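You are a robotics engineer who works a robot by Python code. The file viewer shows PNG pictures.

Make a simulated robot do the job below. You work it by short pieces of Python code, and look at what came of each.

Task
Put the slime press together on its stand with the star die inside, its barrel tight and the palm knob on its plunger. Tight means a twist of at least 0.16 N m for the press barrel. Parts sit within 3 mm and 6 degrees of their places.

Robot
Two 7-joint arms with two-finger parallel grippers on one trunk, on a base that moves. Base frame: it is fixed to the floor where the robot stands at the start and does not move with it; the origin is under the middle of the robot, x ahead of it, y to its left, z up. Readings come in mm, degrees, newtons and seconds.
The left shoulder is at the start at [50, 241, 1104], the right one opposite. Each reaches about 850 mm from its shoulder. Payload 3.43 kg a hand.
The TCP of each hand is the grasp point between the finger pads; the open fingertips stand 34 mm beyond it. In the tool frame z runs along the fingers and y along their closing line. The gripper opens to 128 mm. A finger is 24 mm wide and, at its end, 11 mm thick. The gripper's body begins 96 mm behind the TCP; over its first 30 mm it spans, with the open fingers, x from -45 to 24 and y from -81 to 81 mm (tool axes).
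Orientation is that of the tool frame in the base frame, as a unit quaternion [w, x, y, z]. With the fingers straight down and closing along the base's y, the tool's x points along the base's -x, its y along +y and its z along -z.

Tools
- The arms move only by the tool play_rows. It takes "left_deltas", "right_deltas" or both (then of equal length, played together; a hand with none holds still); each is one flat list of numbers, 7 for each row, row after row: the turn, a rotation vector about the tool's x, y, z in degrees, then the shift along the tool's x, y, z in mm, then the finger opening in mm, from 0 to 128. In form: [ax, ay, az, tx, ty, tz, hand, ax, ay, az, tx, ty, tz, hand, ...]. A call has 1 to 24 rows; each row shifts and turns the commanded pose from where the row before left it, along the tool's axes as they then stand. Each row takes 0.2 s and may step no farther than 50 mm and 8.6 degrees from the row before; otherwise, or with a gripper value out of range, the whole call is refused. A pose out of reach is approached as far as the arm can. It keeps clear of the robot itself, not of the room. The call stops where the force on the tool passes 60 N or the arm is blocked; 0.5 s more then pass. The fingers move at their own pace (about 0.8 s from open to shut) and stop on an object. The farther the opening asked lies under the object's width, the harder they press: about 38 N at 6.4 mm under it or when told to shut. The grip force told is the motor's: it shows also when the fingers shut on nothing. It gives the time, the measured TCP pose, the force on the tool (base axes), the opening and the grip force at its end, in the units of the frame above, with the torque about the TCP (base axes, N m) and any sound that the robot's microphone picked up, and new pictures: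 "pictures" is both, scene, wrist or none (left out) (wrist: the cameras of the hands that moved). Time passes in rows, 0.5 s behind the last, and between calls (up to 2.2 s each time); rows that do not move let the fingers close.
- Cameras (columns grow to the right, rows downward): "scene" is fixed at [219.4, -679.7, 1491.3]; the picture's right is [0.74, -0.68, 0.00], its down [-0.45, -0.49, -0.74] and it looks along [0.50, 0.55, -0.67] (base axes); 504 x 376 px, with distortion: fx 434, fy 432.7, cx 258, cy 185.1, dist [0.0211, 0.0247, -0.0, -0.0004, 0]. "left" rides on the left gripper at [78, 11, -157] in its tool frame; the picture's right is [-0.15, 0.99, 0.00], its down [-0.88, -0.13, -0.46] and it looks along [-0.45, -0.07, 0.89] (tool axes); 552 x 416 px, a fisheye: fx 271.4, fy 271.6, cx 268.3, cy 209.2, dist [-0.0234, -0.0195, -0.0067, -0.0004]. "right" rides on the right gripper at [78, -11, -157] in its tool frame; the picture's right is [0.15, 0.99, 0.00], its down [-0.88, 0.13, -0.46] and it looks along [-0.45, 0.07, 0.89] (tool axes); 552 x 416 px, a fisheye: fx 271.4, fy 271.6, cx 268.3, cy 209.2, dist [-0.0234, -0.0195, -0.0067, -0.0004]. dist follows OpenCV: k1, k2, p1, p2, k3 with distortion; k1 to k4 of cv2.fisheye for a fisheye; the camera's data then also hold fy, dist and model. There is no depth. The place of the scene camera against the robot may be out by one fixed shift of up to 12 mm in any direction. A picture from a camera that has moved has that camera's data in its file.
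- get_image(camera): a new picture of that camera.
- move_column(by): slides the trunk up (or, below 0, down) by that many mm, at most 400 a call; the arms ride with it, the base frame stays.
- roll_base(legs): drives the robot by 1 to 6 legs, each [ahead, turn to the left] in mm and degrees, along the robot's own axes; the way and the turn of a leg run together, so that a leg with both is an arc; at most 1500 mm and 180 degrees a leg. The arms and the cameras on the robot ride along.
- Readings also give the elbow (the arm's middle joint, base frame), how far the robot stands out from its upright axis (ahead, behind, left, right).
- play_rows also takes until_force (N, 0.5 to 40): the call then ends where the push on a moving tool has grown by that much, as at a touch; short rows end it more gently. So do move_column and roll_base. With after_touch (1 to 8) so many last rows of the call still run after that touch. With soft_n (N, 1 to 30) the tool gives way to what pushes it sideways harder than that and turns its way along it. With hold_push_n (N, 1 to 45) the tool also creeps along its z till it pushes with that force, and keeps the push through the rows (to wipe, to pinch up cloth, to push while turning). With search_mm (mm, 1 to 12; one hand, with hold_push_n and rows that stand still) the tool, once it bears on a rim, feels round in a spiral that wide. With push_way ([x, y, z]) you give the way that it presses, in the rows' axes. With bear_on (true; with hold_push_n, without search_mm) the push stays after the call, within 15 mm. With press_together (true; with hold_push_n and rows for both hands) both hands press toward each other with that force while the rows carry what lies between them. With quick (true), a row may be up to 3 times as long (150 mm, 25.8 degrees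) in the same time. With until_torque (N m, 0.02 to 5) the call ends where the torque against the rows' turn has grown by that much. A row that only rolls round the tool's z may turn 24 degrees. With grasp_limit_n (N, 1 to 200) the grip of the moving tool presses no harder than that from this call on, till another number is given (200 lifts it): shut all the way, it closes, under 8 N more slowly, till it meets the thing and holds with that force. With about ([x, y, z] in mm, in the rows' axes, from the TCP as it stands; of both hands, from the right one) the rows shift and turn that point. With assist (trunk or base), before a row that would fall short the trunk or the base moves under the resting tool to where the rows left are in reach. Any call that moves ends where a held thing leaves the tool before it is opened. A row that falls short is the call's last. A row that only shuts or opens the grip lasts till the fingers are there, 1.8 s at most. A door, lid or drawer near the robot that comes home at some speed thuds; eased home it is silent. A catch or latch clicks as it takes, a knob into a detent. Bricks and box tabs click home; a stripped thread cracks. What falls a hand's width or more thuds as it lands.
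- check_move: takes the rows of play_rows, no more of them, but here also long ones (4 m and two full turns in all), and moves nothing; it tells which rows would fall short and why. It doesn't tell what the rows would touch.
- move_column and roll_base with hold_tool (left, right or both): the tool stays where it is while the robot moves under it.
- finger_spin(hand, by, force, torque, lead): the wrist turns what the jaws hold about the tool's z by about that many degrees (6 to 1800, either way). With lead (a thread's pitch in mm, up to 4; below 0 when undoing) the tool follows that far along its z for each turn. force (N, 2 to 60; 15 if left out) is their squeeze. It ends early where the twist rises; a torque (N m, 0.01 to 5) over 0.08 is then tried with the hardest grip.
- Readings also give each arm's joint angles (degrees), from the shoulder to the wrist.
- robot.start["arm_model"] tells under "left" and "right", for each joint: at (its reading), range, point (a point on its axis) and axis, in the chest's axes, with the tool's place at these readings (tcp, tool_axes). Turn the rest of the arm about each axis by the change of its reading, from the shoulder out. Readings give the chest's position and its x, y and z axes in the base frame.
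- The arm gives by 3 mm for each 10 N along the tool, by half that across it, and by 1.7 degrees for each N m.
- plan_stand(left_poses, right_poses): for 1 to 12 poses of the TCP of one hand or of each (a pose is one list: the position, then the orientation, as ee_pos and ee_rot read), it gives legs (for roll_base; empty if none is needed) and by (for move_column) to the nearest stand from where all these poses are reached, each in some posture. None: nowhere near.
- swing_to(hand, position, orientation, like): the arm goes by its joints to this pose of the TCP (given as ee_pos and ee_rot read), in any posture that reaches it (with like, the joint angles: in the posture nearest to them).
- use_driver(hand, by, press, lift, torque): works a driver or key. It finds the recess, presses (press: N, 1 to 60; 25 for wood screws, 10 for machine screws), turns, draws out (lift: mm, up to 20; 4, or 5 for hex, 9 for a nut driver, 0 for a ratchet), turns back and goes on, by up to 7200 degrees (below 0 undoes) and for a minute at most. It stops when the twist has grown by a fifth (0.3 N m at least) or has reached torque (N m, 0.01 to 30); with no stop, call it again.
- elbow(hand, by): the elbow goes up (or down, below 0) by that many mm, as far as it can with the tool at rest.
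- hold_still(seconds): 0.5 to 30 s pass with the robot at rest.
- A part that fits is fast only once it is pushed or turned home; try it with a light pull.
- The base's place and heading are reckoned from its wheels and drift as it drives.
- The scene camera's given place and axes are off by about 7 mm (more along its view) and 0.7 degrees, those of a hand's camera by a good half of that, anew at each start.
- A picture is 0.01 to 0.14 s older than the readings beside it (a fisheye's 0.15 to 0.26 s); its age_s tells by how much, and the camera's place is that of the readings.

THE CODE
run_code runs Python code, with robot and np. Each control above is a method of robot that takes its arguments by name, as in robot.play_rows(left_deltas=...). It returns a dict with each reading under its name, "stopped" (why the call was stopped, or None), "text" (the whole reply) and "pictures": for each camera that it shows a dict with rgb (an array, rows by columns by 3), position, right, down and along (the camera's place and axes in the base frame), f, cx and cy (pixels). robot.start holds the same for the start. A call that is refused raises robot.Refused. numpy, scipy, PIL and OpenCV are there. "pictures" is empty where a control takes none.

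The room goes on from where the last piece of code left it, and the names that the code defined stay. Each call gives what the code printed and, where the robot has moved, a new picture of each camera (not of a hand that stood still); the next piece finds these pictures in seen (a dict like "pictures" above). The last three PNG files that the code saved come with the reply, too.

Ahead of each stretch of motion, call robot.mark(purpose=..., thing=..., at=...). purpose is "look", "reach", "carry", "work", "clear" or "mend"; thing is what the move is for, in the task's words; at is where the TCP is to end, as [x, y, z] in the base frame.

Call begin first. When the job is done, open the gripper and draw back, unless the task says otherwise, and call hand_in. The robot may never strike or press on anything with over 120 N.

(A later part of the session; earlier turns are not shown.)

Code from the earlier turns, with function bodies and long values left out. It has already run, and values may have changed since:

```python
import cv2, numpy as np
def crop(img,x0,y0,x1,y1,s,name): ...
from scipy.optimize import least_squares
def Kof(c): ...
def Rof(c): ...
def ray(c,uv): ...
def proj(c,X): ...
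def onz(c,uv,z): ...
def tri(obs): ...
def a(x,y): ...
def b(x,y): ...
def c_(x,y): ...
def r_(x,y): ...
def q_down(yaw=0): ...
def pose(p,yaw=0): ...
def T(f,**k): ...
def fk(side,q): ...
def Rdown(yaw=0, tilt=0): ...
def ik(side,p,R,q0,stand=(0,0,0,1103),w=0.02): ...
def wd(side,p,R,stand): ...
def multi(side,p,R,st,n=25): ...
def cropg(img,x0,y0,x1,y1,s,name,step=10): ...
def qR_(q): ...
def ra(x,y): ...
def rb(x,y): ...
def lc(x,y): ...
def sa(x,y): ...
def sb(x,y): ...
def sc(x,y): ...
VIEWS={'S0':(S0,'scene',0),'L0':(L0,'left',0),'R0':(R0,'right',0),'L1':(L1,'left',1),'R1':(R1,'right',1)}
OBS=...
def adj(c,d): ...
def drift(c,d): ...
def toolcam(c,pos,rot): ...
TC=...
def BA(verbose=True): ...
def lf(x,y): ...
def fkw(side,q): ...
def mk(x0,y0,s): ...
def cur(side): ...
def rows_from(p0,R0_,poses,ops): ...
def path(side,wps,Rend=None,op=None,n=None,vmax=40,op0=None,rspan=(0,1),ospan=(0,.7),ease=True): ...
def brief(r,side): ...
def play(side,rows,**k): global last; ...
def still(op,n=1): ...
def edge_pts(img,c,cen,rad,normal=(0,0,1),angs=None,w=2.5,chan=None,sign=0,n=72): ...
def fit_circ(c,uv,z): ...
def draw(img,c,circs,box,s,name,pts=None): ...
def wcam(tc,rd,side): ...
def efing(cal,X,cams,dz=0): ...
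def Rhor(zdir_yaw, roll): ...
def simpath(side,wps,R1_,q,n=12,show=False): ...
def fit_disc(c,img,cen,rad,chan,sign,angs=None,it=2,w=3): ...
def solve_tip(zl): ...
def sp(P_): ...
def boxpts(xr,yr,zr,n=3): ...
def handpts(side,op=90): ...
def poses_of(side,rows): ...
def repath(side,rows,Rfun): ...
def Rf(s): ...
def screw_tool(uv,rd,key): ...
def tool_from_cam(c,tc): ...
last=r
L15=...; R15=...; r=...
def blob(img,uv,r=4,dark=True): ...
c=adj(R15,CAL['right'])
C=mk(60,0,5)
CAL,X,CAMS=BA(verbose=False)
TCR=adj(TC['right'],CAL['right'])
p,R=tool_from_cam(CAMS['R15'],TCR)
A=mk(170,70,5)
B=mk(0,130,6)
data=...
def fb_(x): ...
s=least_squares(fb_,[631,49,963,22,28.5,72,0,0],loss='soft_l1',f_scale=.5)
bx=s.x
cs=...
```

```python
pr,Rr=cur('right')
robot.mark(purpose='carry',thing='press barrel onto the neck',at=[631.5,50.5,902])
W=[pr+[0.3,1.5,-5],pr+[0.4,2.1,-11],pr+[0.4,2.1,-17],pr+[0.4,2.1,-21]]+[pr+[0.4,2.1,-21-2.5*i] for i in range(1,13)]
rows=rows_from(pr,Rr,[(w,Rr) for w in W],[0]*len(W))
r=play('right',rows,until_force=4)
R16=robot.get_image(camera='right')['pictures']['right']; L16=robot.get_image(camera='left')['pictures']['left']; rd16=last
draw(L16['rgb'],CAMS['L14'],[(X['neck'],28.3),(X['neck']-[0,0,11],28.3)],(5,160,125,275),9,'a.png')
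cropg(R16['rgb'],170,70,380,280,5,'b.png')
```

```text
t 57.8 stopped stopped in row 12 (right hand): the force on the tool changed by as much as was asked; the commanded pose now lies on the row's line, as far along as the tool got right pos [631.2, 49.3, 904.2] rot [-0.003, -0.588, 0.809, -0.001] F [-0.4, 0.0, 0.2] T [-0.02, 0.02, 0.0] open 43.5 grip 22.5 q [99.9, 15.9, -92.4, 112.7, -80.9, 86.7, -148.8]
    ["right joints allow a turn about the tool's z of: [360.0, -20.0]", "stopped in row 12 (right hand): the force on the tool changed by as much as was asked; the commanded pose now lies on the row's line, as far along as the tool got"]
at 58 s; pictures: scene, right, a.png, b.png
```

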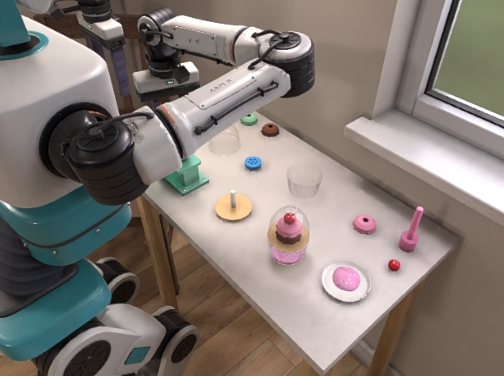

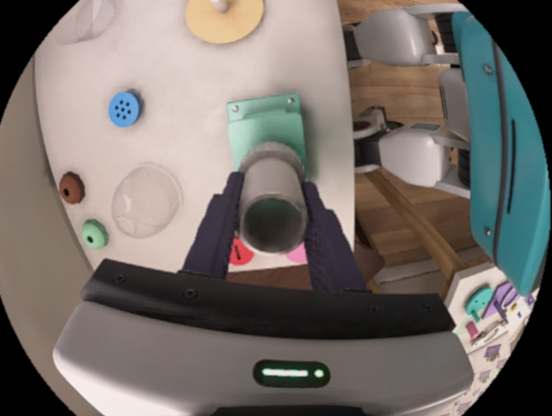

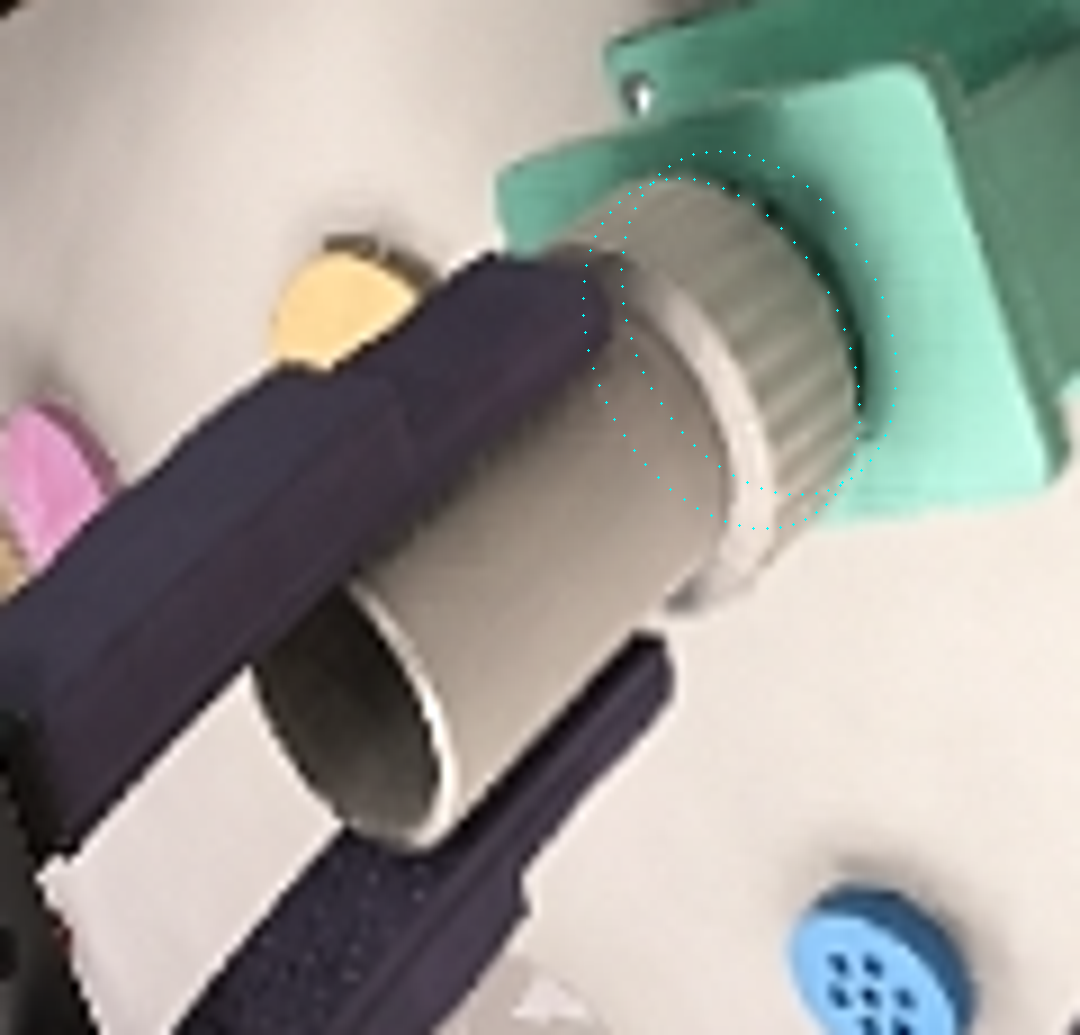

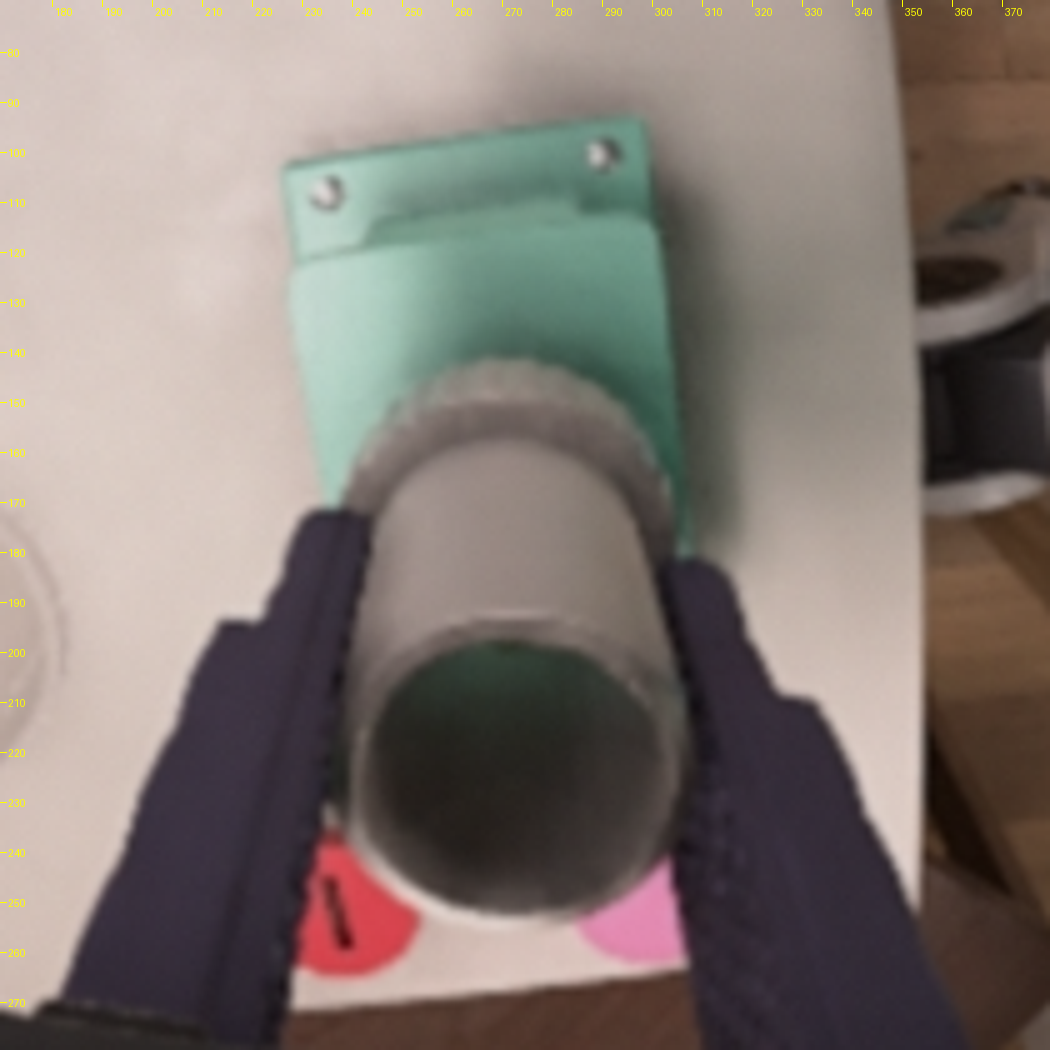

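```python
robot.mark(purpose='work',thing='press barrel: screw it onto the neck',at=[631.2,49.3,900])
rows=[]
for a_ in [4,10]+[16]*17+[10,4]: rows+=[0.,0,float(a_),0,0,0,0]
r=play('right',rows,hold_push_n=5,until_torque=0.14)
L17=robot.get_image(camera='left')['pictures']['left']; rd17=last
draw(L17['rgb'],CAMS['L14'],[(X['neck'],28.3),(X['neck']-[0,0,11],28.3)],(5,160,125,275),9,'a.png')
```

```text
t 62.4 stopped None right pos [630.0, 49.4, 901.8] rot [0.001, 0.915, -0.404, -0.001] F [-6.3, -0.8, 1.5] T [0.0, -0.06, 0.05] open 43.5 grip 22.0 q [115.6, 13.1, -107.7, 113.0, -70.2, 70.8, 147.1]
    ["right joints allow a turn about the tool's z of: [70.0, -320.0]"]
at 62 s; pictures: scene, right, a.png
```

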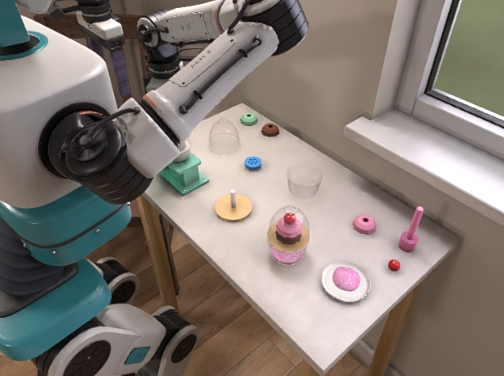

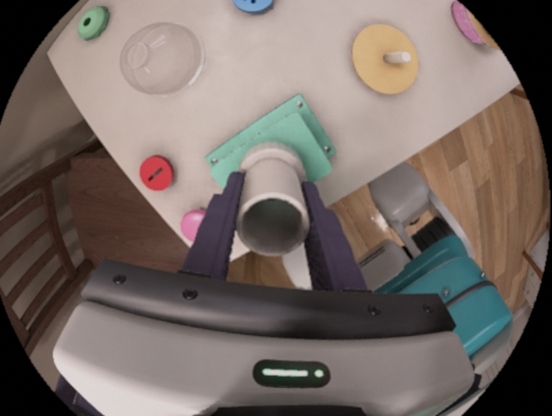

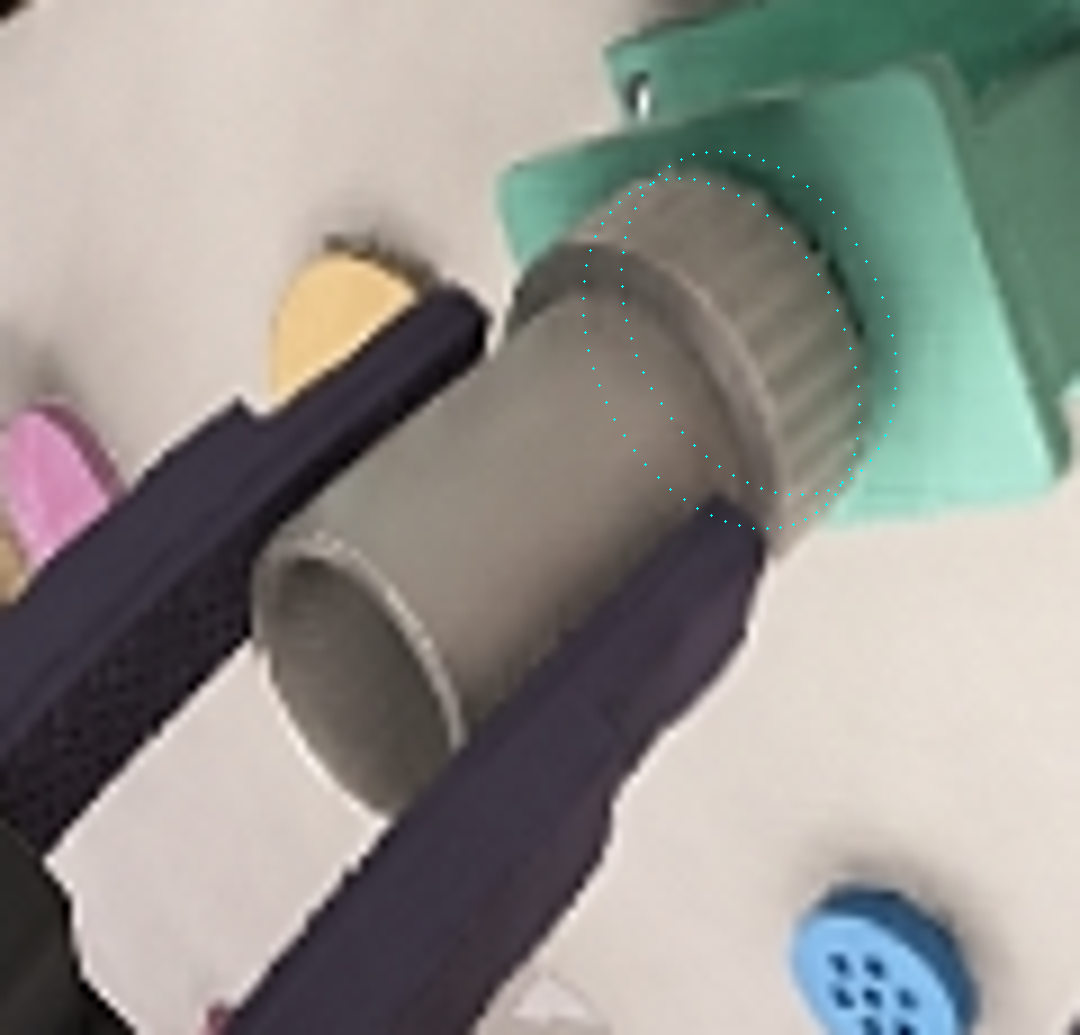

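```python
robot.mark(purpose='work',thing='press barrel: screw it tight',at=[629.5,49.3,895])
pr,Rr=cur('right')
r=play('right',rows_from(pr,Rr,[(pr+[-0.9,-0.1,0],Rr)],[0]))
r=robot.finger_spin(hand='right',by=1200,force=12,torque=0.25,lead=3); last=r; brief(r,'right')
L18=robot.get_image(camera='left')['pictures']['left']; rd18=last
draw(L18['rgb'],CAMS['L14'],[(X['neck'],28.3),(X['neck']-[0,0,11],28.3)],(5,160,125,275),9,'a.png')
```

```text
t 62.6 stopped None right pos [630.0, 49.4, 901.8] rot [0.002, 0.914, -0.405, -0.001] F [-6.2, -2.7, 7.5] T [0.01, -0.01, 0.03] open 43.5 grip 21.9 q [115.6, 13.0, -107.7, 113.0, -70.2, 70.8, 147.2]
    ["right joints allow a turn about the tool's z of: [70.0, -320.0]"]
t 133.8 stopped the twist at the wrist rose to the torque asked for right pos [629.4, 47.4, 896.0] rot [-0.001, 0.862, 0.507, 0.002] F [-1.1, 0.3, 0.2] T [0.01, 0.0, 0.0] open 66.0 grip 0.1 q [118.5, 12.2, -111.2, 113.6, -68.6, 66.8, 37.6]
    ['fingers rolled: 774.0', 'strokes: 7', 'stopped: the twist at the wrist rose to the torque asked for']
at 134 s; pictures: scene, right, a.png
```

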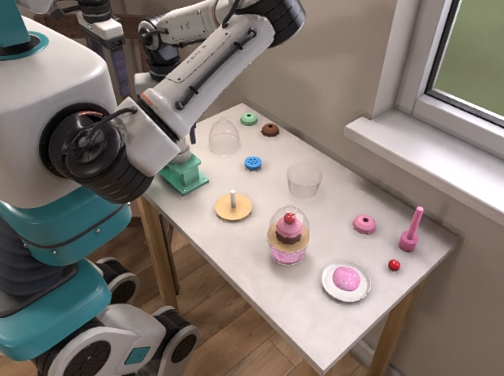

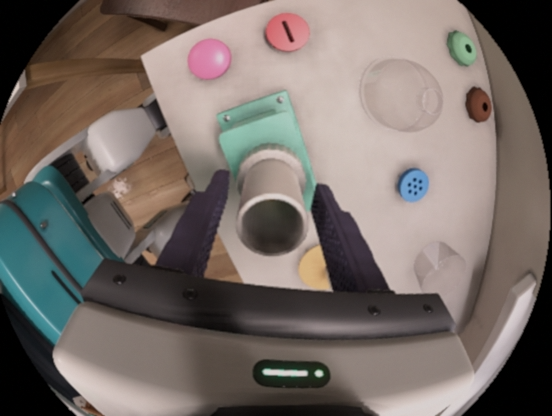

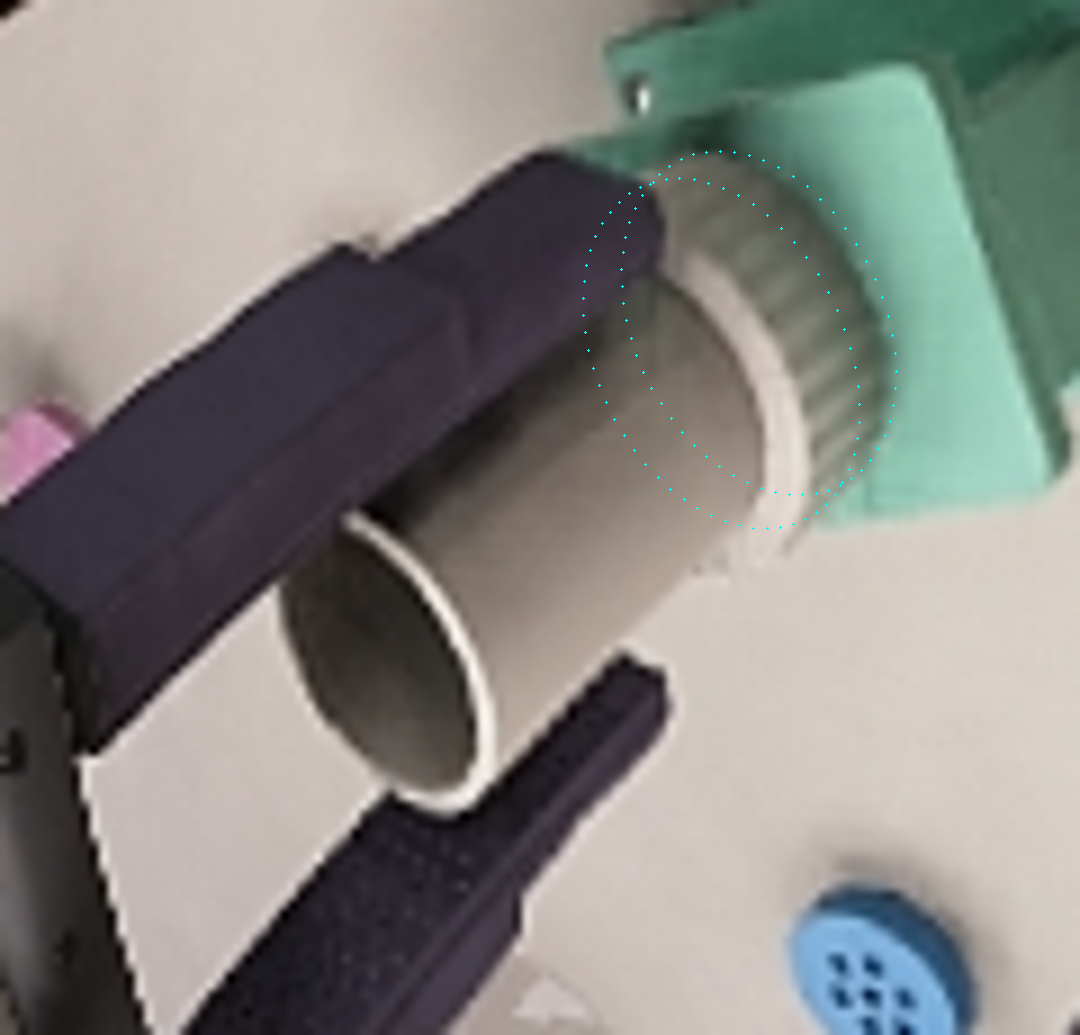

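```python
R18=robot.get_image(camera='right')['pictures']['right']
pr,Rr=cur('right')
wps=[pr+[0,0,40],pr+[3,-6,85],[720,-160,1010],[835,-430,990],[849,-463.5,945]]
rows=path('right',wps,Rend=Rdown(-30),op=66,n=24,rspan=(.12,.85))
print(np.abs(np.array(rows).reshape(-1,7)).max(0).round(1), max((p+handpts('right')@R.T)[:,0].max() for p,R in poses_of('right',rows)),[p.round(0).tolist() for p,R in poses_of('right',rows)][:7])
print(simpath('right',wps,Rdown(-30),last['right_joint angles']))
ck=T(robot.check_move,right_deltas=rows)
if 'every row is in reach' in ck['text']:
    robot.mark(purpose='reach',thing='plunger',at=[849,-463.5,945])
    r=play('right',rows)
    R19=robot.get_image(camera='right')['pictures']['right']; L19=robot.get_image(camera='left')['pictures']['left']; S19=robot.get_image(camera='scene')['pictures']['scene']; rd19=last
    cropg(R19['rgb'],200,80,340,220,7,'a.png')
    cropg(L19['rgb'],5,160,125,275,9,'b.png')
    cropg(S19['rgb'],140,95,230,200,9,'c.png')
```

```text
[ 0.   0.   6.3 34.2 24.7 28.9 66. ] 912.0166604983954 [[629.0, 47.0, 904.0], [629.0, 47.0, 919.0], [629.0, 47.0, 940.0], [631.0, 45.0, 969.0], [640.0, 24.0, 991.0], [654.0, -7.0, 998.0], [667.0, -38.0, 1003.0]]
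(array([ 111.,   65., -109.,   64.,  -82.,   94., -145.]), np.float64(0.1), array([ 549., -471., 1159.]), 89, array([ 17.,  56.,  17.,  56.,  29.,  41., 182.]))
every row is in reach
t 139.1 stopped None right pos [850.7, -462.7, 945.0] rot [-0.002, 0.259, 0.966, -0.001] F [0.0, 0.2, 0.5] T [-0.02, -0.03, -0.02] open 66.0 grip 0.0 q [108.3, 64.4, -103.8, 63.2, -84.2, 96.2, -145.1]
    ["right joints allow a turn about the tool's z of: [320.0, -20.0]"]
at 139 s; pictures: scene, right, a.png, b.png, c.png
```

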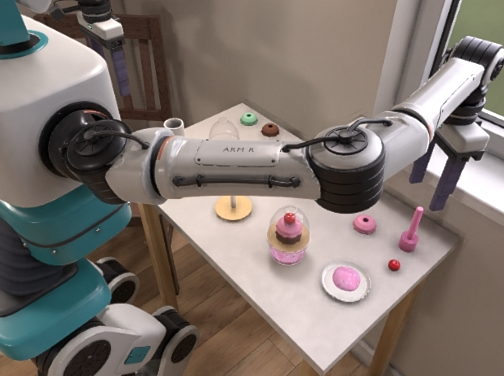

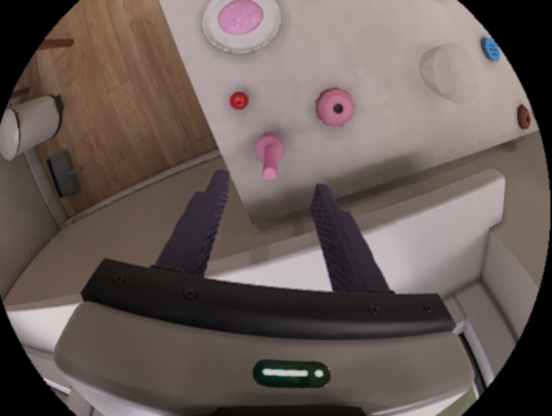

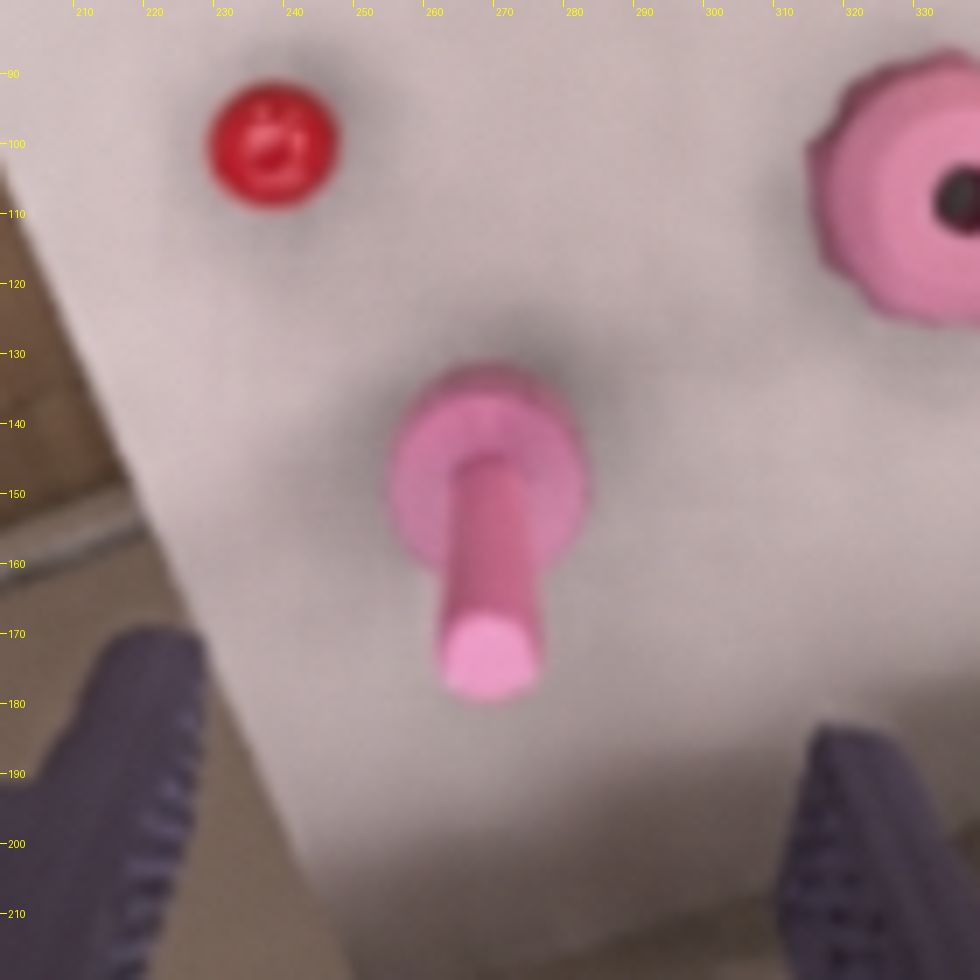

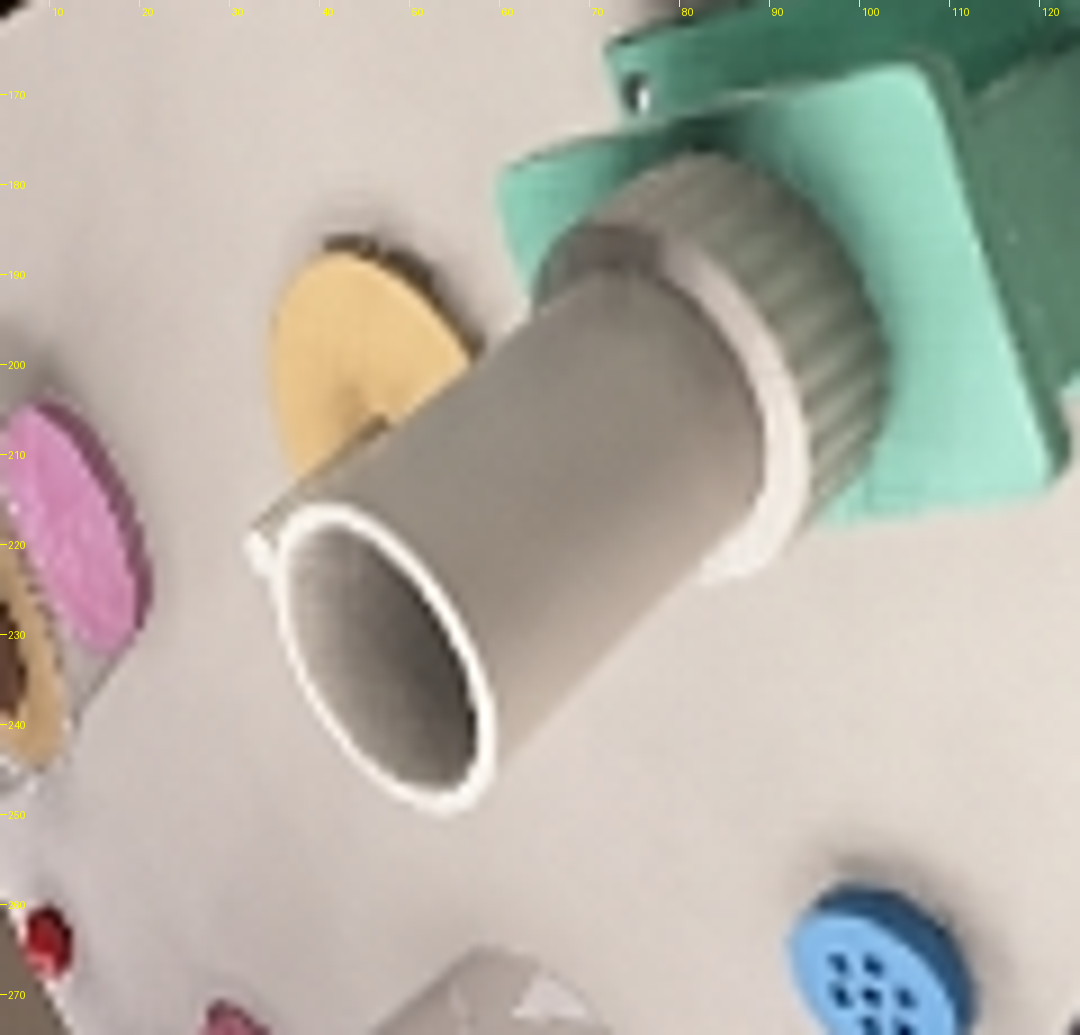

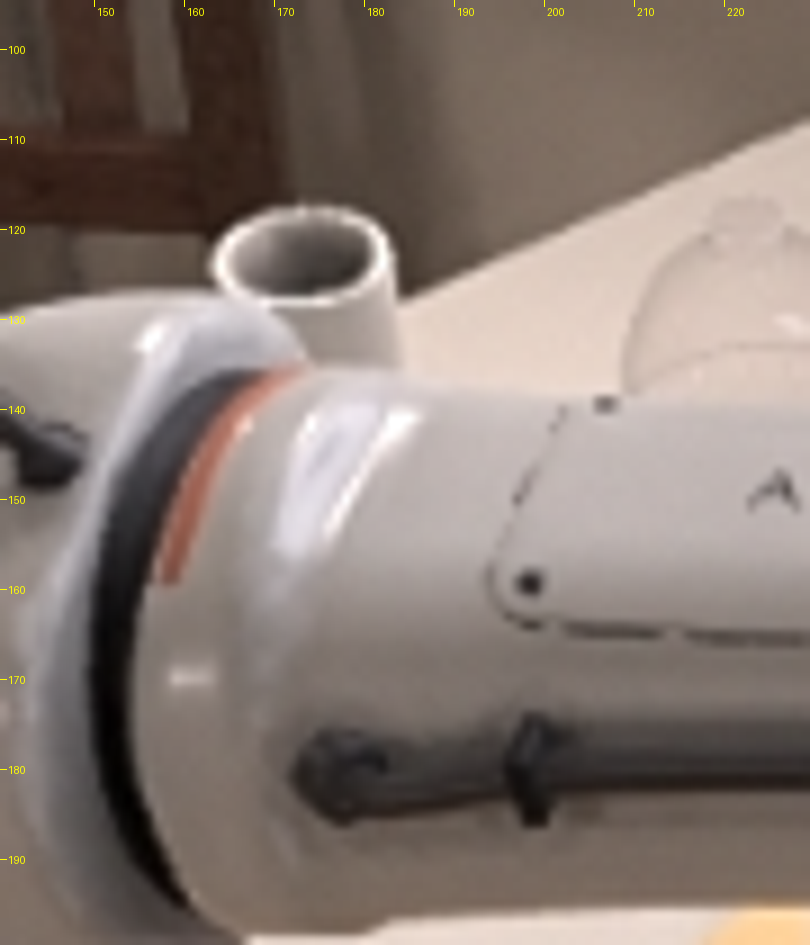

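```python
A=mk(200,80,7);B=mk(5,160,9);C=mk(140,95,9)
VIEWS['R19']=(R19,'right',1)
for k,v in {'cherry':A(273,145),'ptop':A(491,657),'proot':A(490,490)}.items(): OBS[k]['R19']=v
rim=np.array([B(340,513),B(290,540),B(279,595),B(305,690),B(365,765),B(440,803),B(487,750),B(470,665),B(425,580),B(385,535)])
f_=fit_circ(CAMS['L14'],rim,917); print(f_)
OBS['mouth']={'L14':tuple(proj(CAMS['L14'],[*f_[0][:2],917])),'S0':C(303,254)}
CAL,X,CAMS=BA(verbose=False)
TCR=adj(TC['right'],CAL['right']); TCL=adj(TC['left'],CAL['left'])
for k in ('neck','mouth','ptop','proot'): print(k,X[k].round(1))
pr,Rr=cur('right'); zt=Rr.T@(X['ptop']-pr); print(zt, 'picture top',onz(TCR,A(491,657),zt[2]),'root',onz(TCR,A(490,490),zt[2]+84))
print('piston',fit_circ(TCR,np.array([A(391,490),A(590,490),A(490,392),A(420,420),A(560,420),A(420,555),A(560,555)]),zt[2]+84))
print('rod',fit_circ(TCR,np.array([A(441,660),A(541,660),A(491,612),A(491,702)]),zt[2]))
cropg(R19['rgb'],250,150,290,190,24,'a.png')
```

```text
(array([631.40466753,  47.35758682,  20.80982918]), np.float64(0.4658203431671551))
neck [630.9  48.9 831.2]
mouth [631.   49.2 918.3]
ptop [ 850.3 -463.8  873.2]
proot [ 849.9 -463.9  788.8]
[-0.46733355 -0.94342806 71.85067212] picture top [-0.54766501 -0.99537449 71.85067212] root [ -0.250661    -0.89420082 155.85067212]
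piston (array([ 8.19861847e-03, -8.86407323e-01,  1.70236773e+01]), np.float64(0.038701709674936816))
rod (array([-0.60750256, -0.98523557,  6.3651312 ]), np.float64(0.13743760435585617))
at 139 s; pictures: a.png
```

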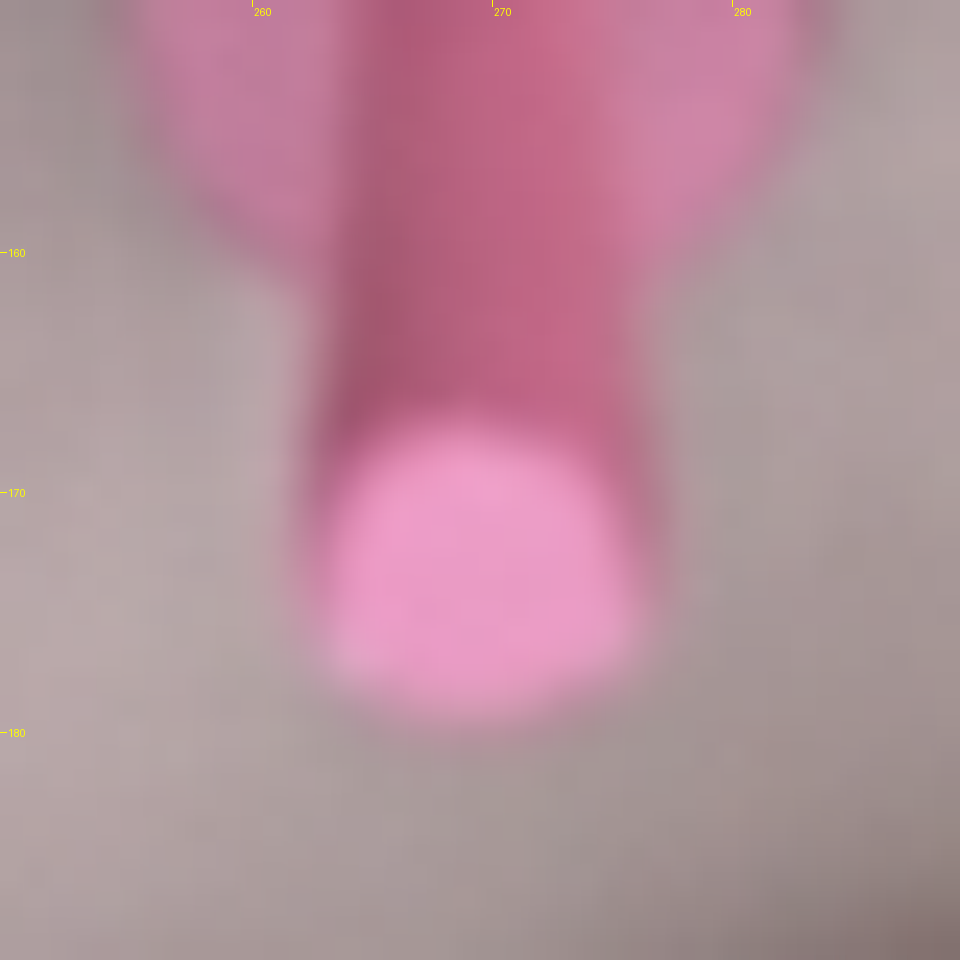

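```python
pr,Rr=cur('right'); tp=pr+Rr@np.array([-0.5,-1.0,71.85]); tgt=tp+[0,0,7]
robot.mark(purpose='reach',thing='plunger',at=[float(v) for v in tgt])
rows=path('right',[[tgt[0],tgt[1],915],tgt],Rend=Rdown(-30),op=48,op0=66,n=9,ospan=(0,.35))
r=play('right',rows+still(48,1))
R20=robot.get_image(camera='right')['pictures']['right']; rd20=last
cropg(R20['rgb'],215,120,330,235,8,'a.png')
```

```text
t 141.3 stopped None right pos [848.7, -463.3, 880.7] rot [-0.002, 0.259, 0.966, -0.001] F [0.2, 0.7, 0.2] T [-0.01, -0.03, -0.01] open 48.1 grip 0.1 q [103.6, 65.4, -108.5, 65.1, -82.3, 87.0, -144.7]
    ["right joints allow a turn about the tool's z of: [310.0, -20.0]"]
at 141 s; pictures: scene, right, a.png
```

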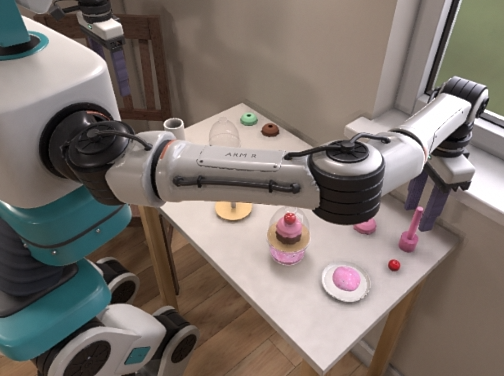

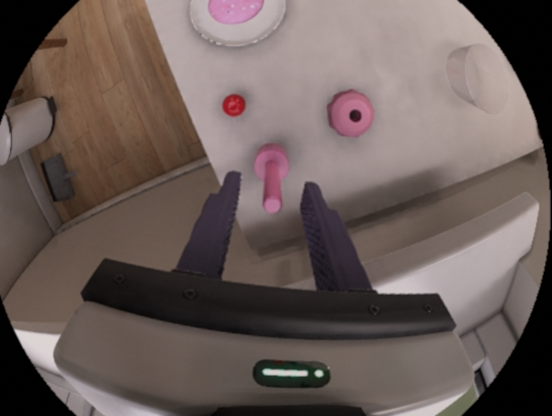

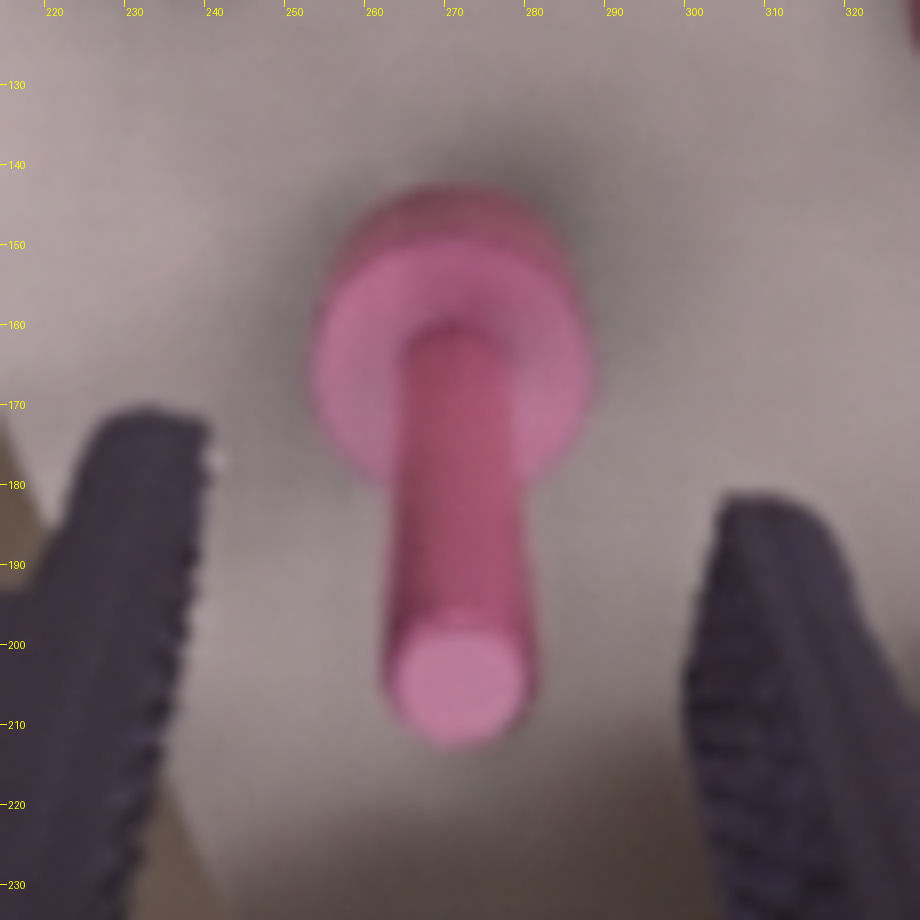

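```python
A=mk(215,120,8)
print('top',onz(TCR,A(461,684),7.5),'piston',fit_circ(TCR,np.array([A(313,375),A(596,375),A(455,241),A(355,275),A(555,275),A(355,462),A(555,462)]),91.9))
r=play('right',still(0,3),grasp_limit_n=25)
if 8<r['right_opening']<17:
    pr,Rr=cur('right')
    wps=[pr+[0,0,45],[815,-380,1020],[690,-70,1088],[636,40,1080],[631,49.2,1062]]
    rows=path('right',wps,Rend=Rdown(-5),op=0,n=23,rspan=(.15,.85))
    print(np.abs(np.array(rows).reshape(-1,7)).max(0).round(1),max(np.linalg.norm(np.array(rows).reshape(-1,7)[:,3:6],axis=1)))
    print(simpath('right',wps,Rdown(-5),last['right_joint angles']))
    ck=T(robot.check_move,right_deltas=rows)
    if 'every row is in reach' in ck['text']:
        robot.mark(purpose='carry',thing='plunger into the barrel',at=[631,49.2,1062])
        r=play('right',rows+still(0,1))
        R21=robot.get_image(camera='right')['pictures']['right']; L21=robot.get_image(camera='left')['pictures']['left']; rd21=last
        cropg(R21['rgb'],205,95,335,225,8,'a.png')
        cropg(L21['rgb'],0,190,100,300,9,'b.png')
```

```text
top [-0.32867263  0.47282117  7.5       ] piston (array([ 0.11848031,  0.67331267, 17.1781248 ]), np.float64(0.22590501732114945))
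t 143.7 stopped None right pos [848.7, -463.4, 880.6] rot [-0.001, 0.259, 0.966, -0.001] F [-0.6, -0.5, 0.6] T [0.04, -0.02, -0.01] open 12.9 grip 23.1 q [103.5, 65.4, -108.5, 65.1, -82.3, 87.0, -144.7]
    ["right joints allow a turn about the tool's z of: [310.0, -20.0]"]
[ 0.   0.   1.9 24.6 30.4 29.2  0. ] 36.03409392688033
(array([125.,  16., -92., 103., -55.,  90., -82.]), np.float64(0.1), array([ 631., -251., 1286.]), 25, array([24., 50., 17., 42., 30., 36., 66.]))
every row is in reach
t 148.8 stopped None right pos [630.3, 47.5, 1061.4] rot [0.003, 0.044, 0.999, 0.001] F [0.1, -0.8, -0.2] T [0.0, 0.0, -0.02] open 12.9 grip 23.6 q [125.7, 15.9, -91.1, 102.3, -55.1, 91.2, -81.7]
    ["right joints allow a turn about the tool's z of: [300.0, -100.0]"]
at 149 s; pictures: scene, right, a.png, b.png
```

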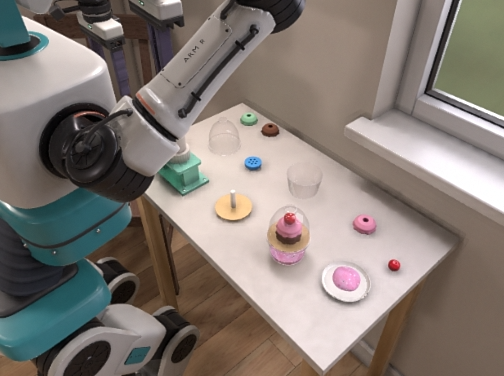

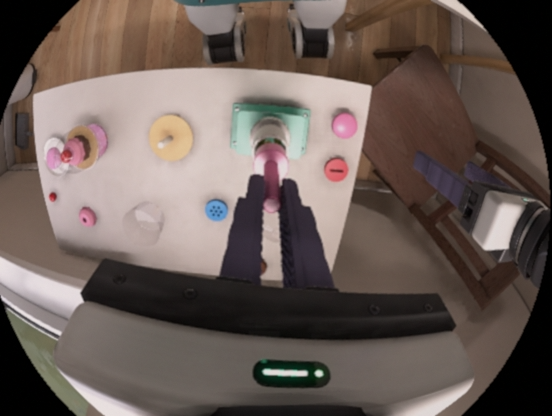

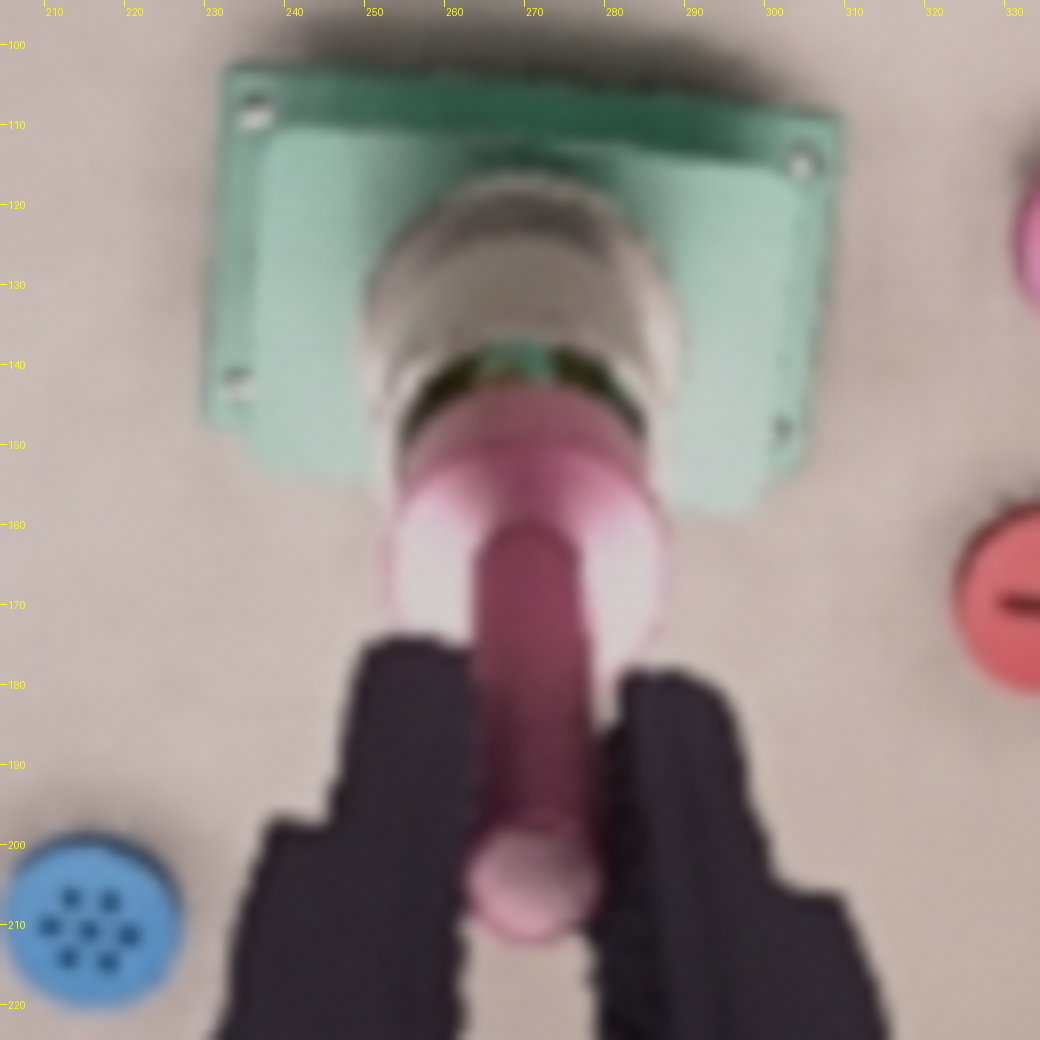

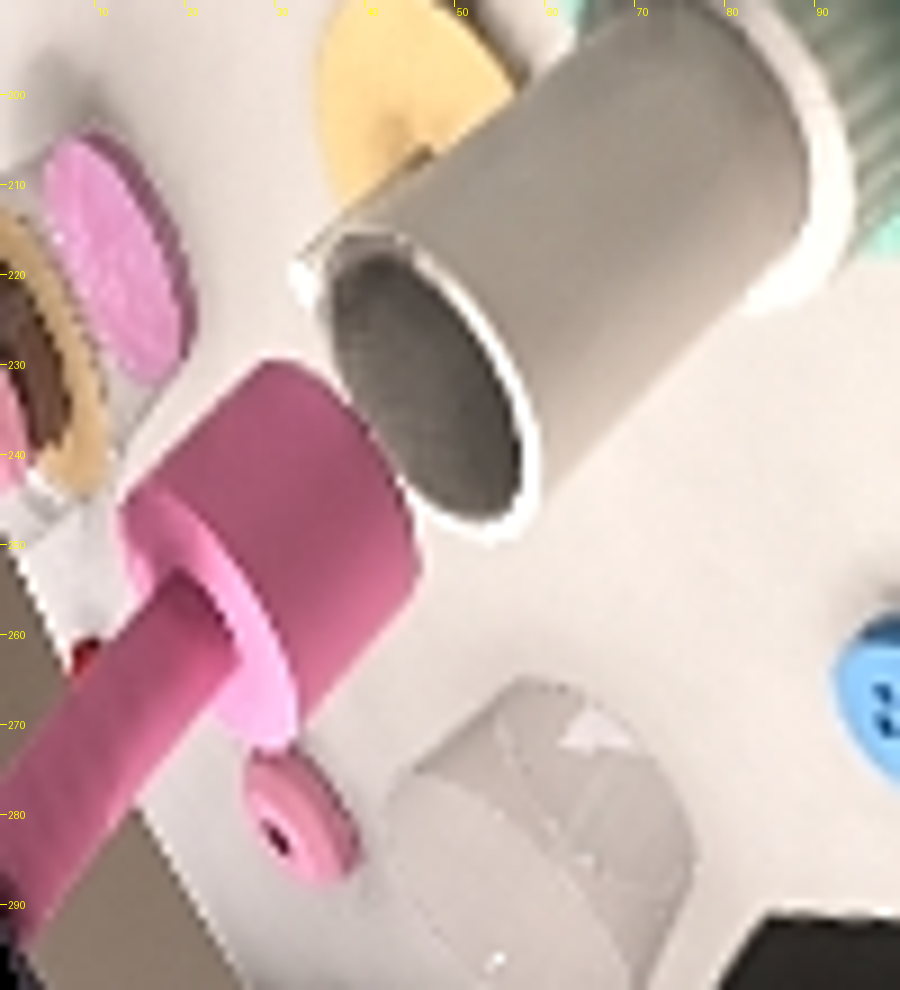

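```python
A=mk(205,95,8);B=mk(0,190,9)
pr,Rr=cur('right')
zm=(Rr.T@(X['mouth']-pr)); print('mouth in tool by readings',zm.round(1))
m_=fit_circ(TCR,np.array([A(398,460),A(410,410),A(450,362),A(520,338),A(590,355),A(635,405),A(648,450)]),zm[2]); print('mouth by picture',m_)
pt=fit_circ(TCR,np.array([A(384,570),A(672,570),A(528,442),A(425,472),A(630,472),A(655,650)]),91.9); print('piston top',pt)
pb=fit_circ(TCR,np.array([A(410,455),A(450,402),A(525,380),A(600,402),A(640,455)]),122.4); print('piston bottom',pb)
c=CAMS['L14']
bore=np.array([B(378,250),B(335,290),B(335,350),B(372,435),B(430,498),B(485,521),B(523,480),B(510,405),B(465,325),B(420,272)])
fm=fit_circ(c,bore,918.3); print('bore',fm)
zb=pr[2]-122.4
for dz in (-1.5,0,1.5):
    print(dz,'bottom',fit_circ(c,np.array([B(270,358),B(305,366),B(350,405),B(392,465),B(417,525),B(421,572)]),zb+dz),'top',fit_circ(c,np.array([B(140,489),B(118,515),B(130,570),B(190,508),B(245,575),B(285,660),B(298,720),B(272,748),B(230,722)]),zb+30.5+dz))
draw(L21['rgb'],c,[([fm[0][0],fm[0][1],zb],17.1),([fm[0][0],fm[0][1],zb+30.5],17.1),([fm[0][0],fm[0][1],918.3],fm[0][2])],(0,205,70,285),13,'a.png')
```

```text
mouth in tool by readings [  0.3   1.4 143.1]
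mouth by picture (array([ 0.30836389, -0.48632309, 17.99576091]), np.float64(0.10477450193247215))
piston top (array([-0.88377844,  0.1279695 , 17.94533365]), np.float64(0.41765788129347453))
piston bottom (array([ 0.53348287, -0.4427991 , 16.63912784]), np.float64(0.10894114434162668))
bore (array([630.68978306,  49.4453268 ,  18.65443066]), np.float64(0.4606562655768332))
-1.5 bottom (array([632.43089207,  45.17389743,  17.5219611 ]), np.float64(0.12385030285602566)) top (array([630.94518082,  47.96149777,  17.55414911]), np.float64(0.40995994536752356))
0 bottom (array([631.63509237,  47.62776162,  17.35865324]), np.float64(0.12269531890399754)) top (array([629.9809103 ,  50.95643961,  17.35208334]), np.float64(0.40516920254990474))
1.5 bottom (array([630.83929204,  50.08162445,  17.19534576]), np.float64(0.12154036098918734)) top (array([629.01663946,  53.95138989,  17.1500168 ]), np.float64(0.4003794682389611))
at 149 s; pictures: a.png
```

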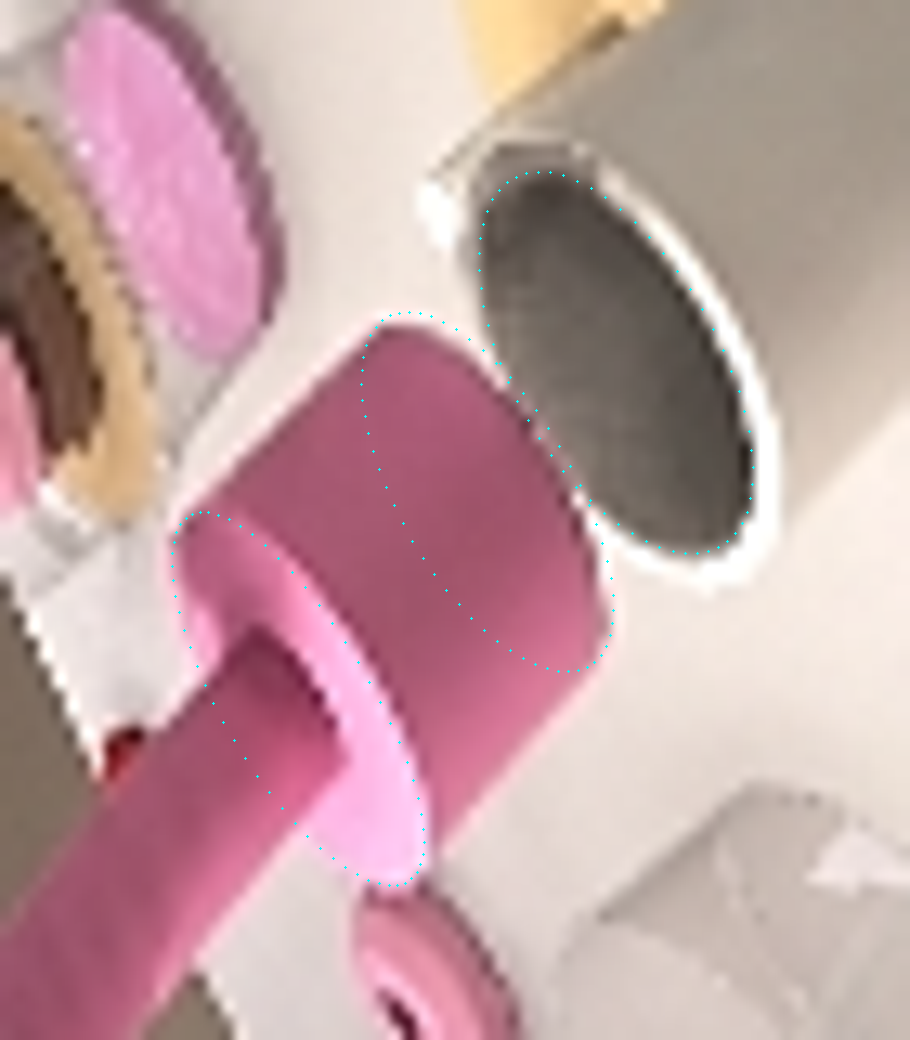

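```python
pr,Rr=cur('right')
robot.mark(purpose='carry',thing='plunger into the barrel',at=[630.1,47.3,964])
dz=np.cumsum([4,5,4,3,3,3,3,4]+[5]*13+[3,3,3])
rows=rows_from(pr,Rr,[(pr+[-0.3,-0.2,-d],Rr) for d in dz],[0]*len(dz))
r=play('right',rows,until_force=4); print('travel',pr[2]-r['right_ee_pos'][2])
L22=robot.get_image(camera='left')['pictures']['left']
cropg(L22['rgb'],0,170,120,300,8,'b.png')
```

```text
t 154.0 stopped stopped in row 24 (right hand): the force on the tool changed by as much as was asked; the commanded pose now lies on the row's line, as far along as the tool got right pos [630.6, 48.0, 965.3] rot [0.003, 0.044, 0.999, 0.001] F [0.3, 0.7, 0.5] T [0.0, 0.01, -0.03] open 12.9 grip 23.3 q [117.9, 15.8, -98.4, 110.9, -65.2, 80.6, -77.0]
    ["right joints allow a turn about the tool's z of: [300.0, -100.0]", "stopped in row 24 (right hand): the force on the tool changed by as much as was asked; the commanded pose now lies on the row's line, as far along as the tool got"]
travel 96.10000000000014
at 154 s; pictures: scene, right, b.png
```

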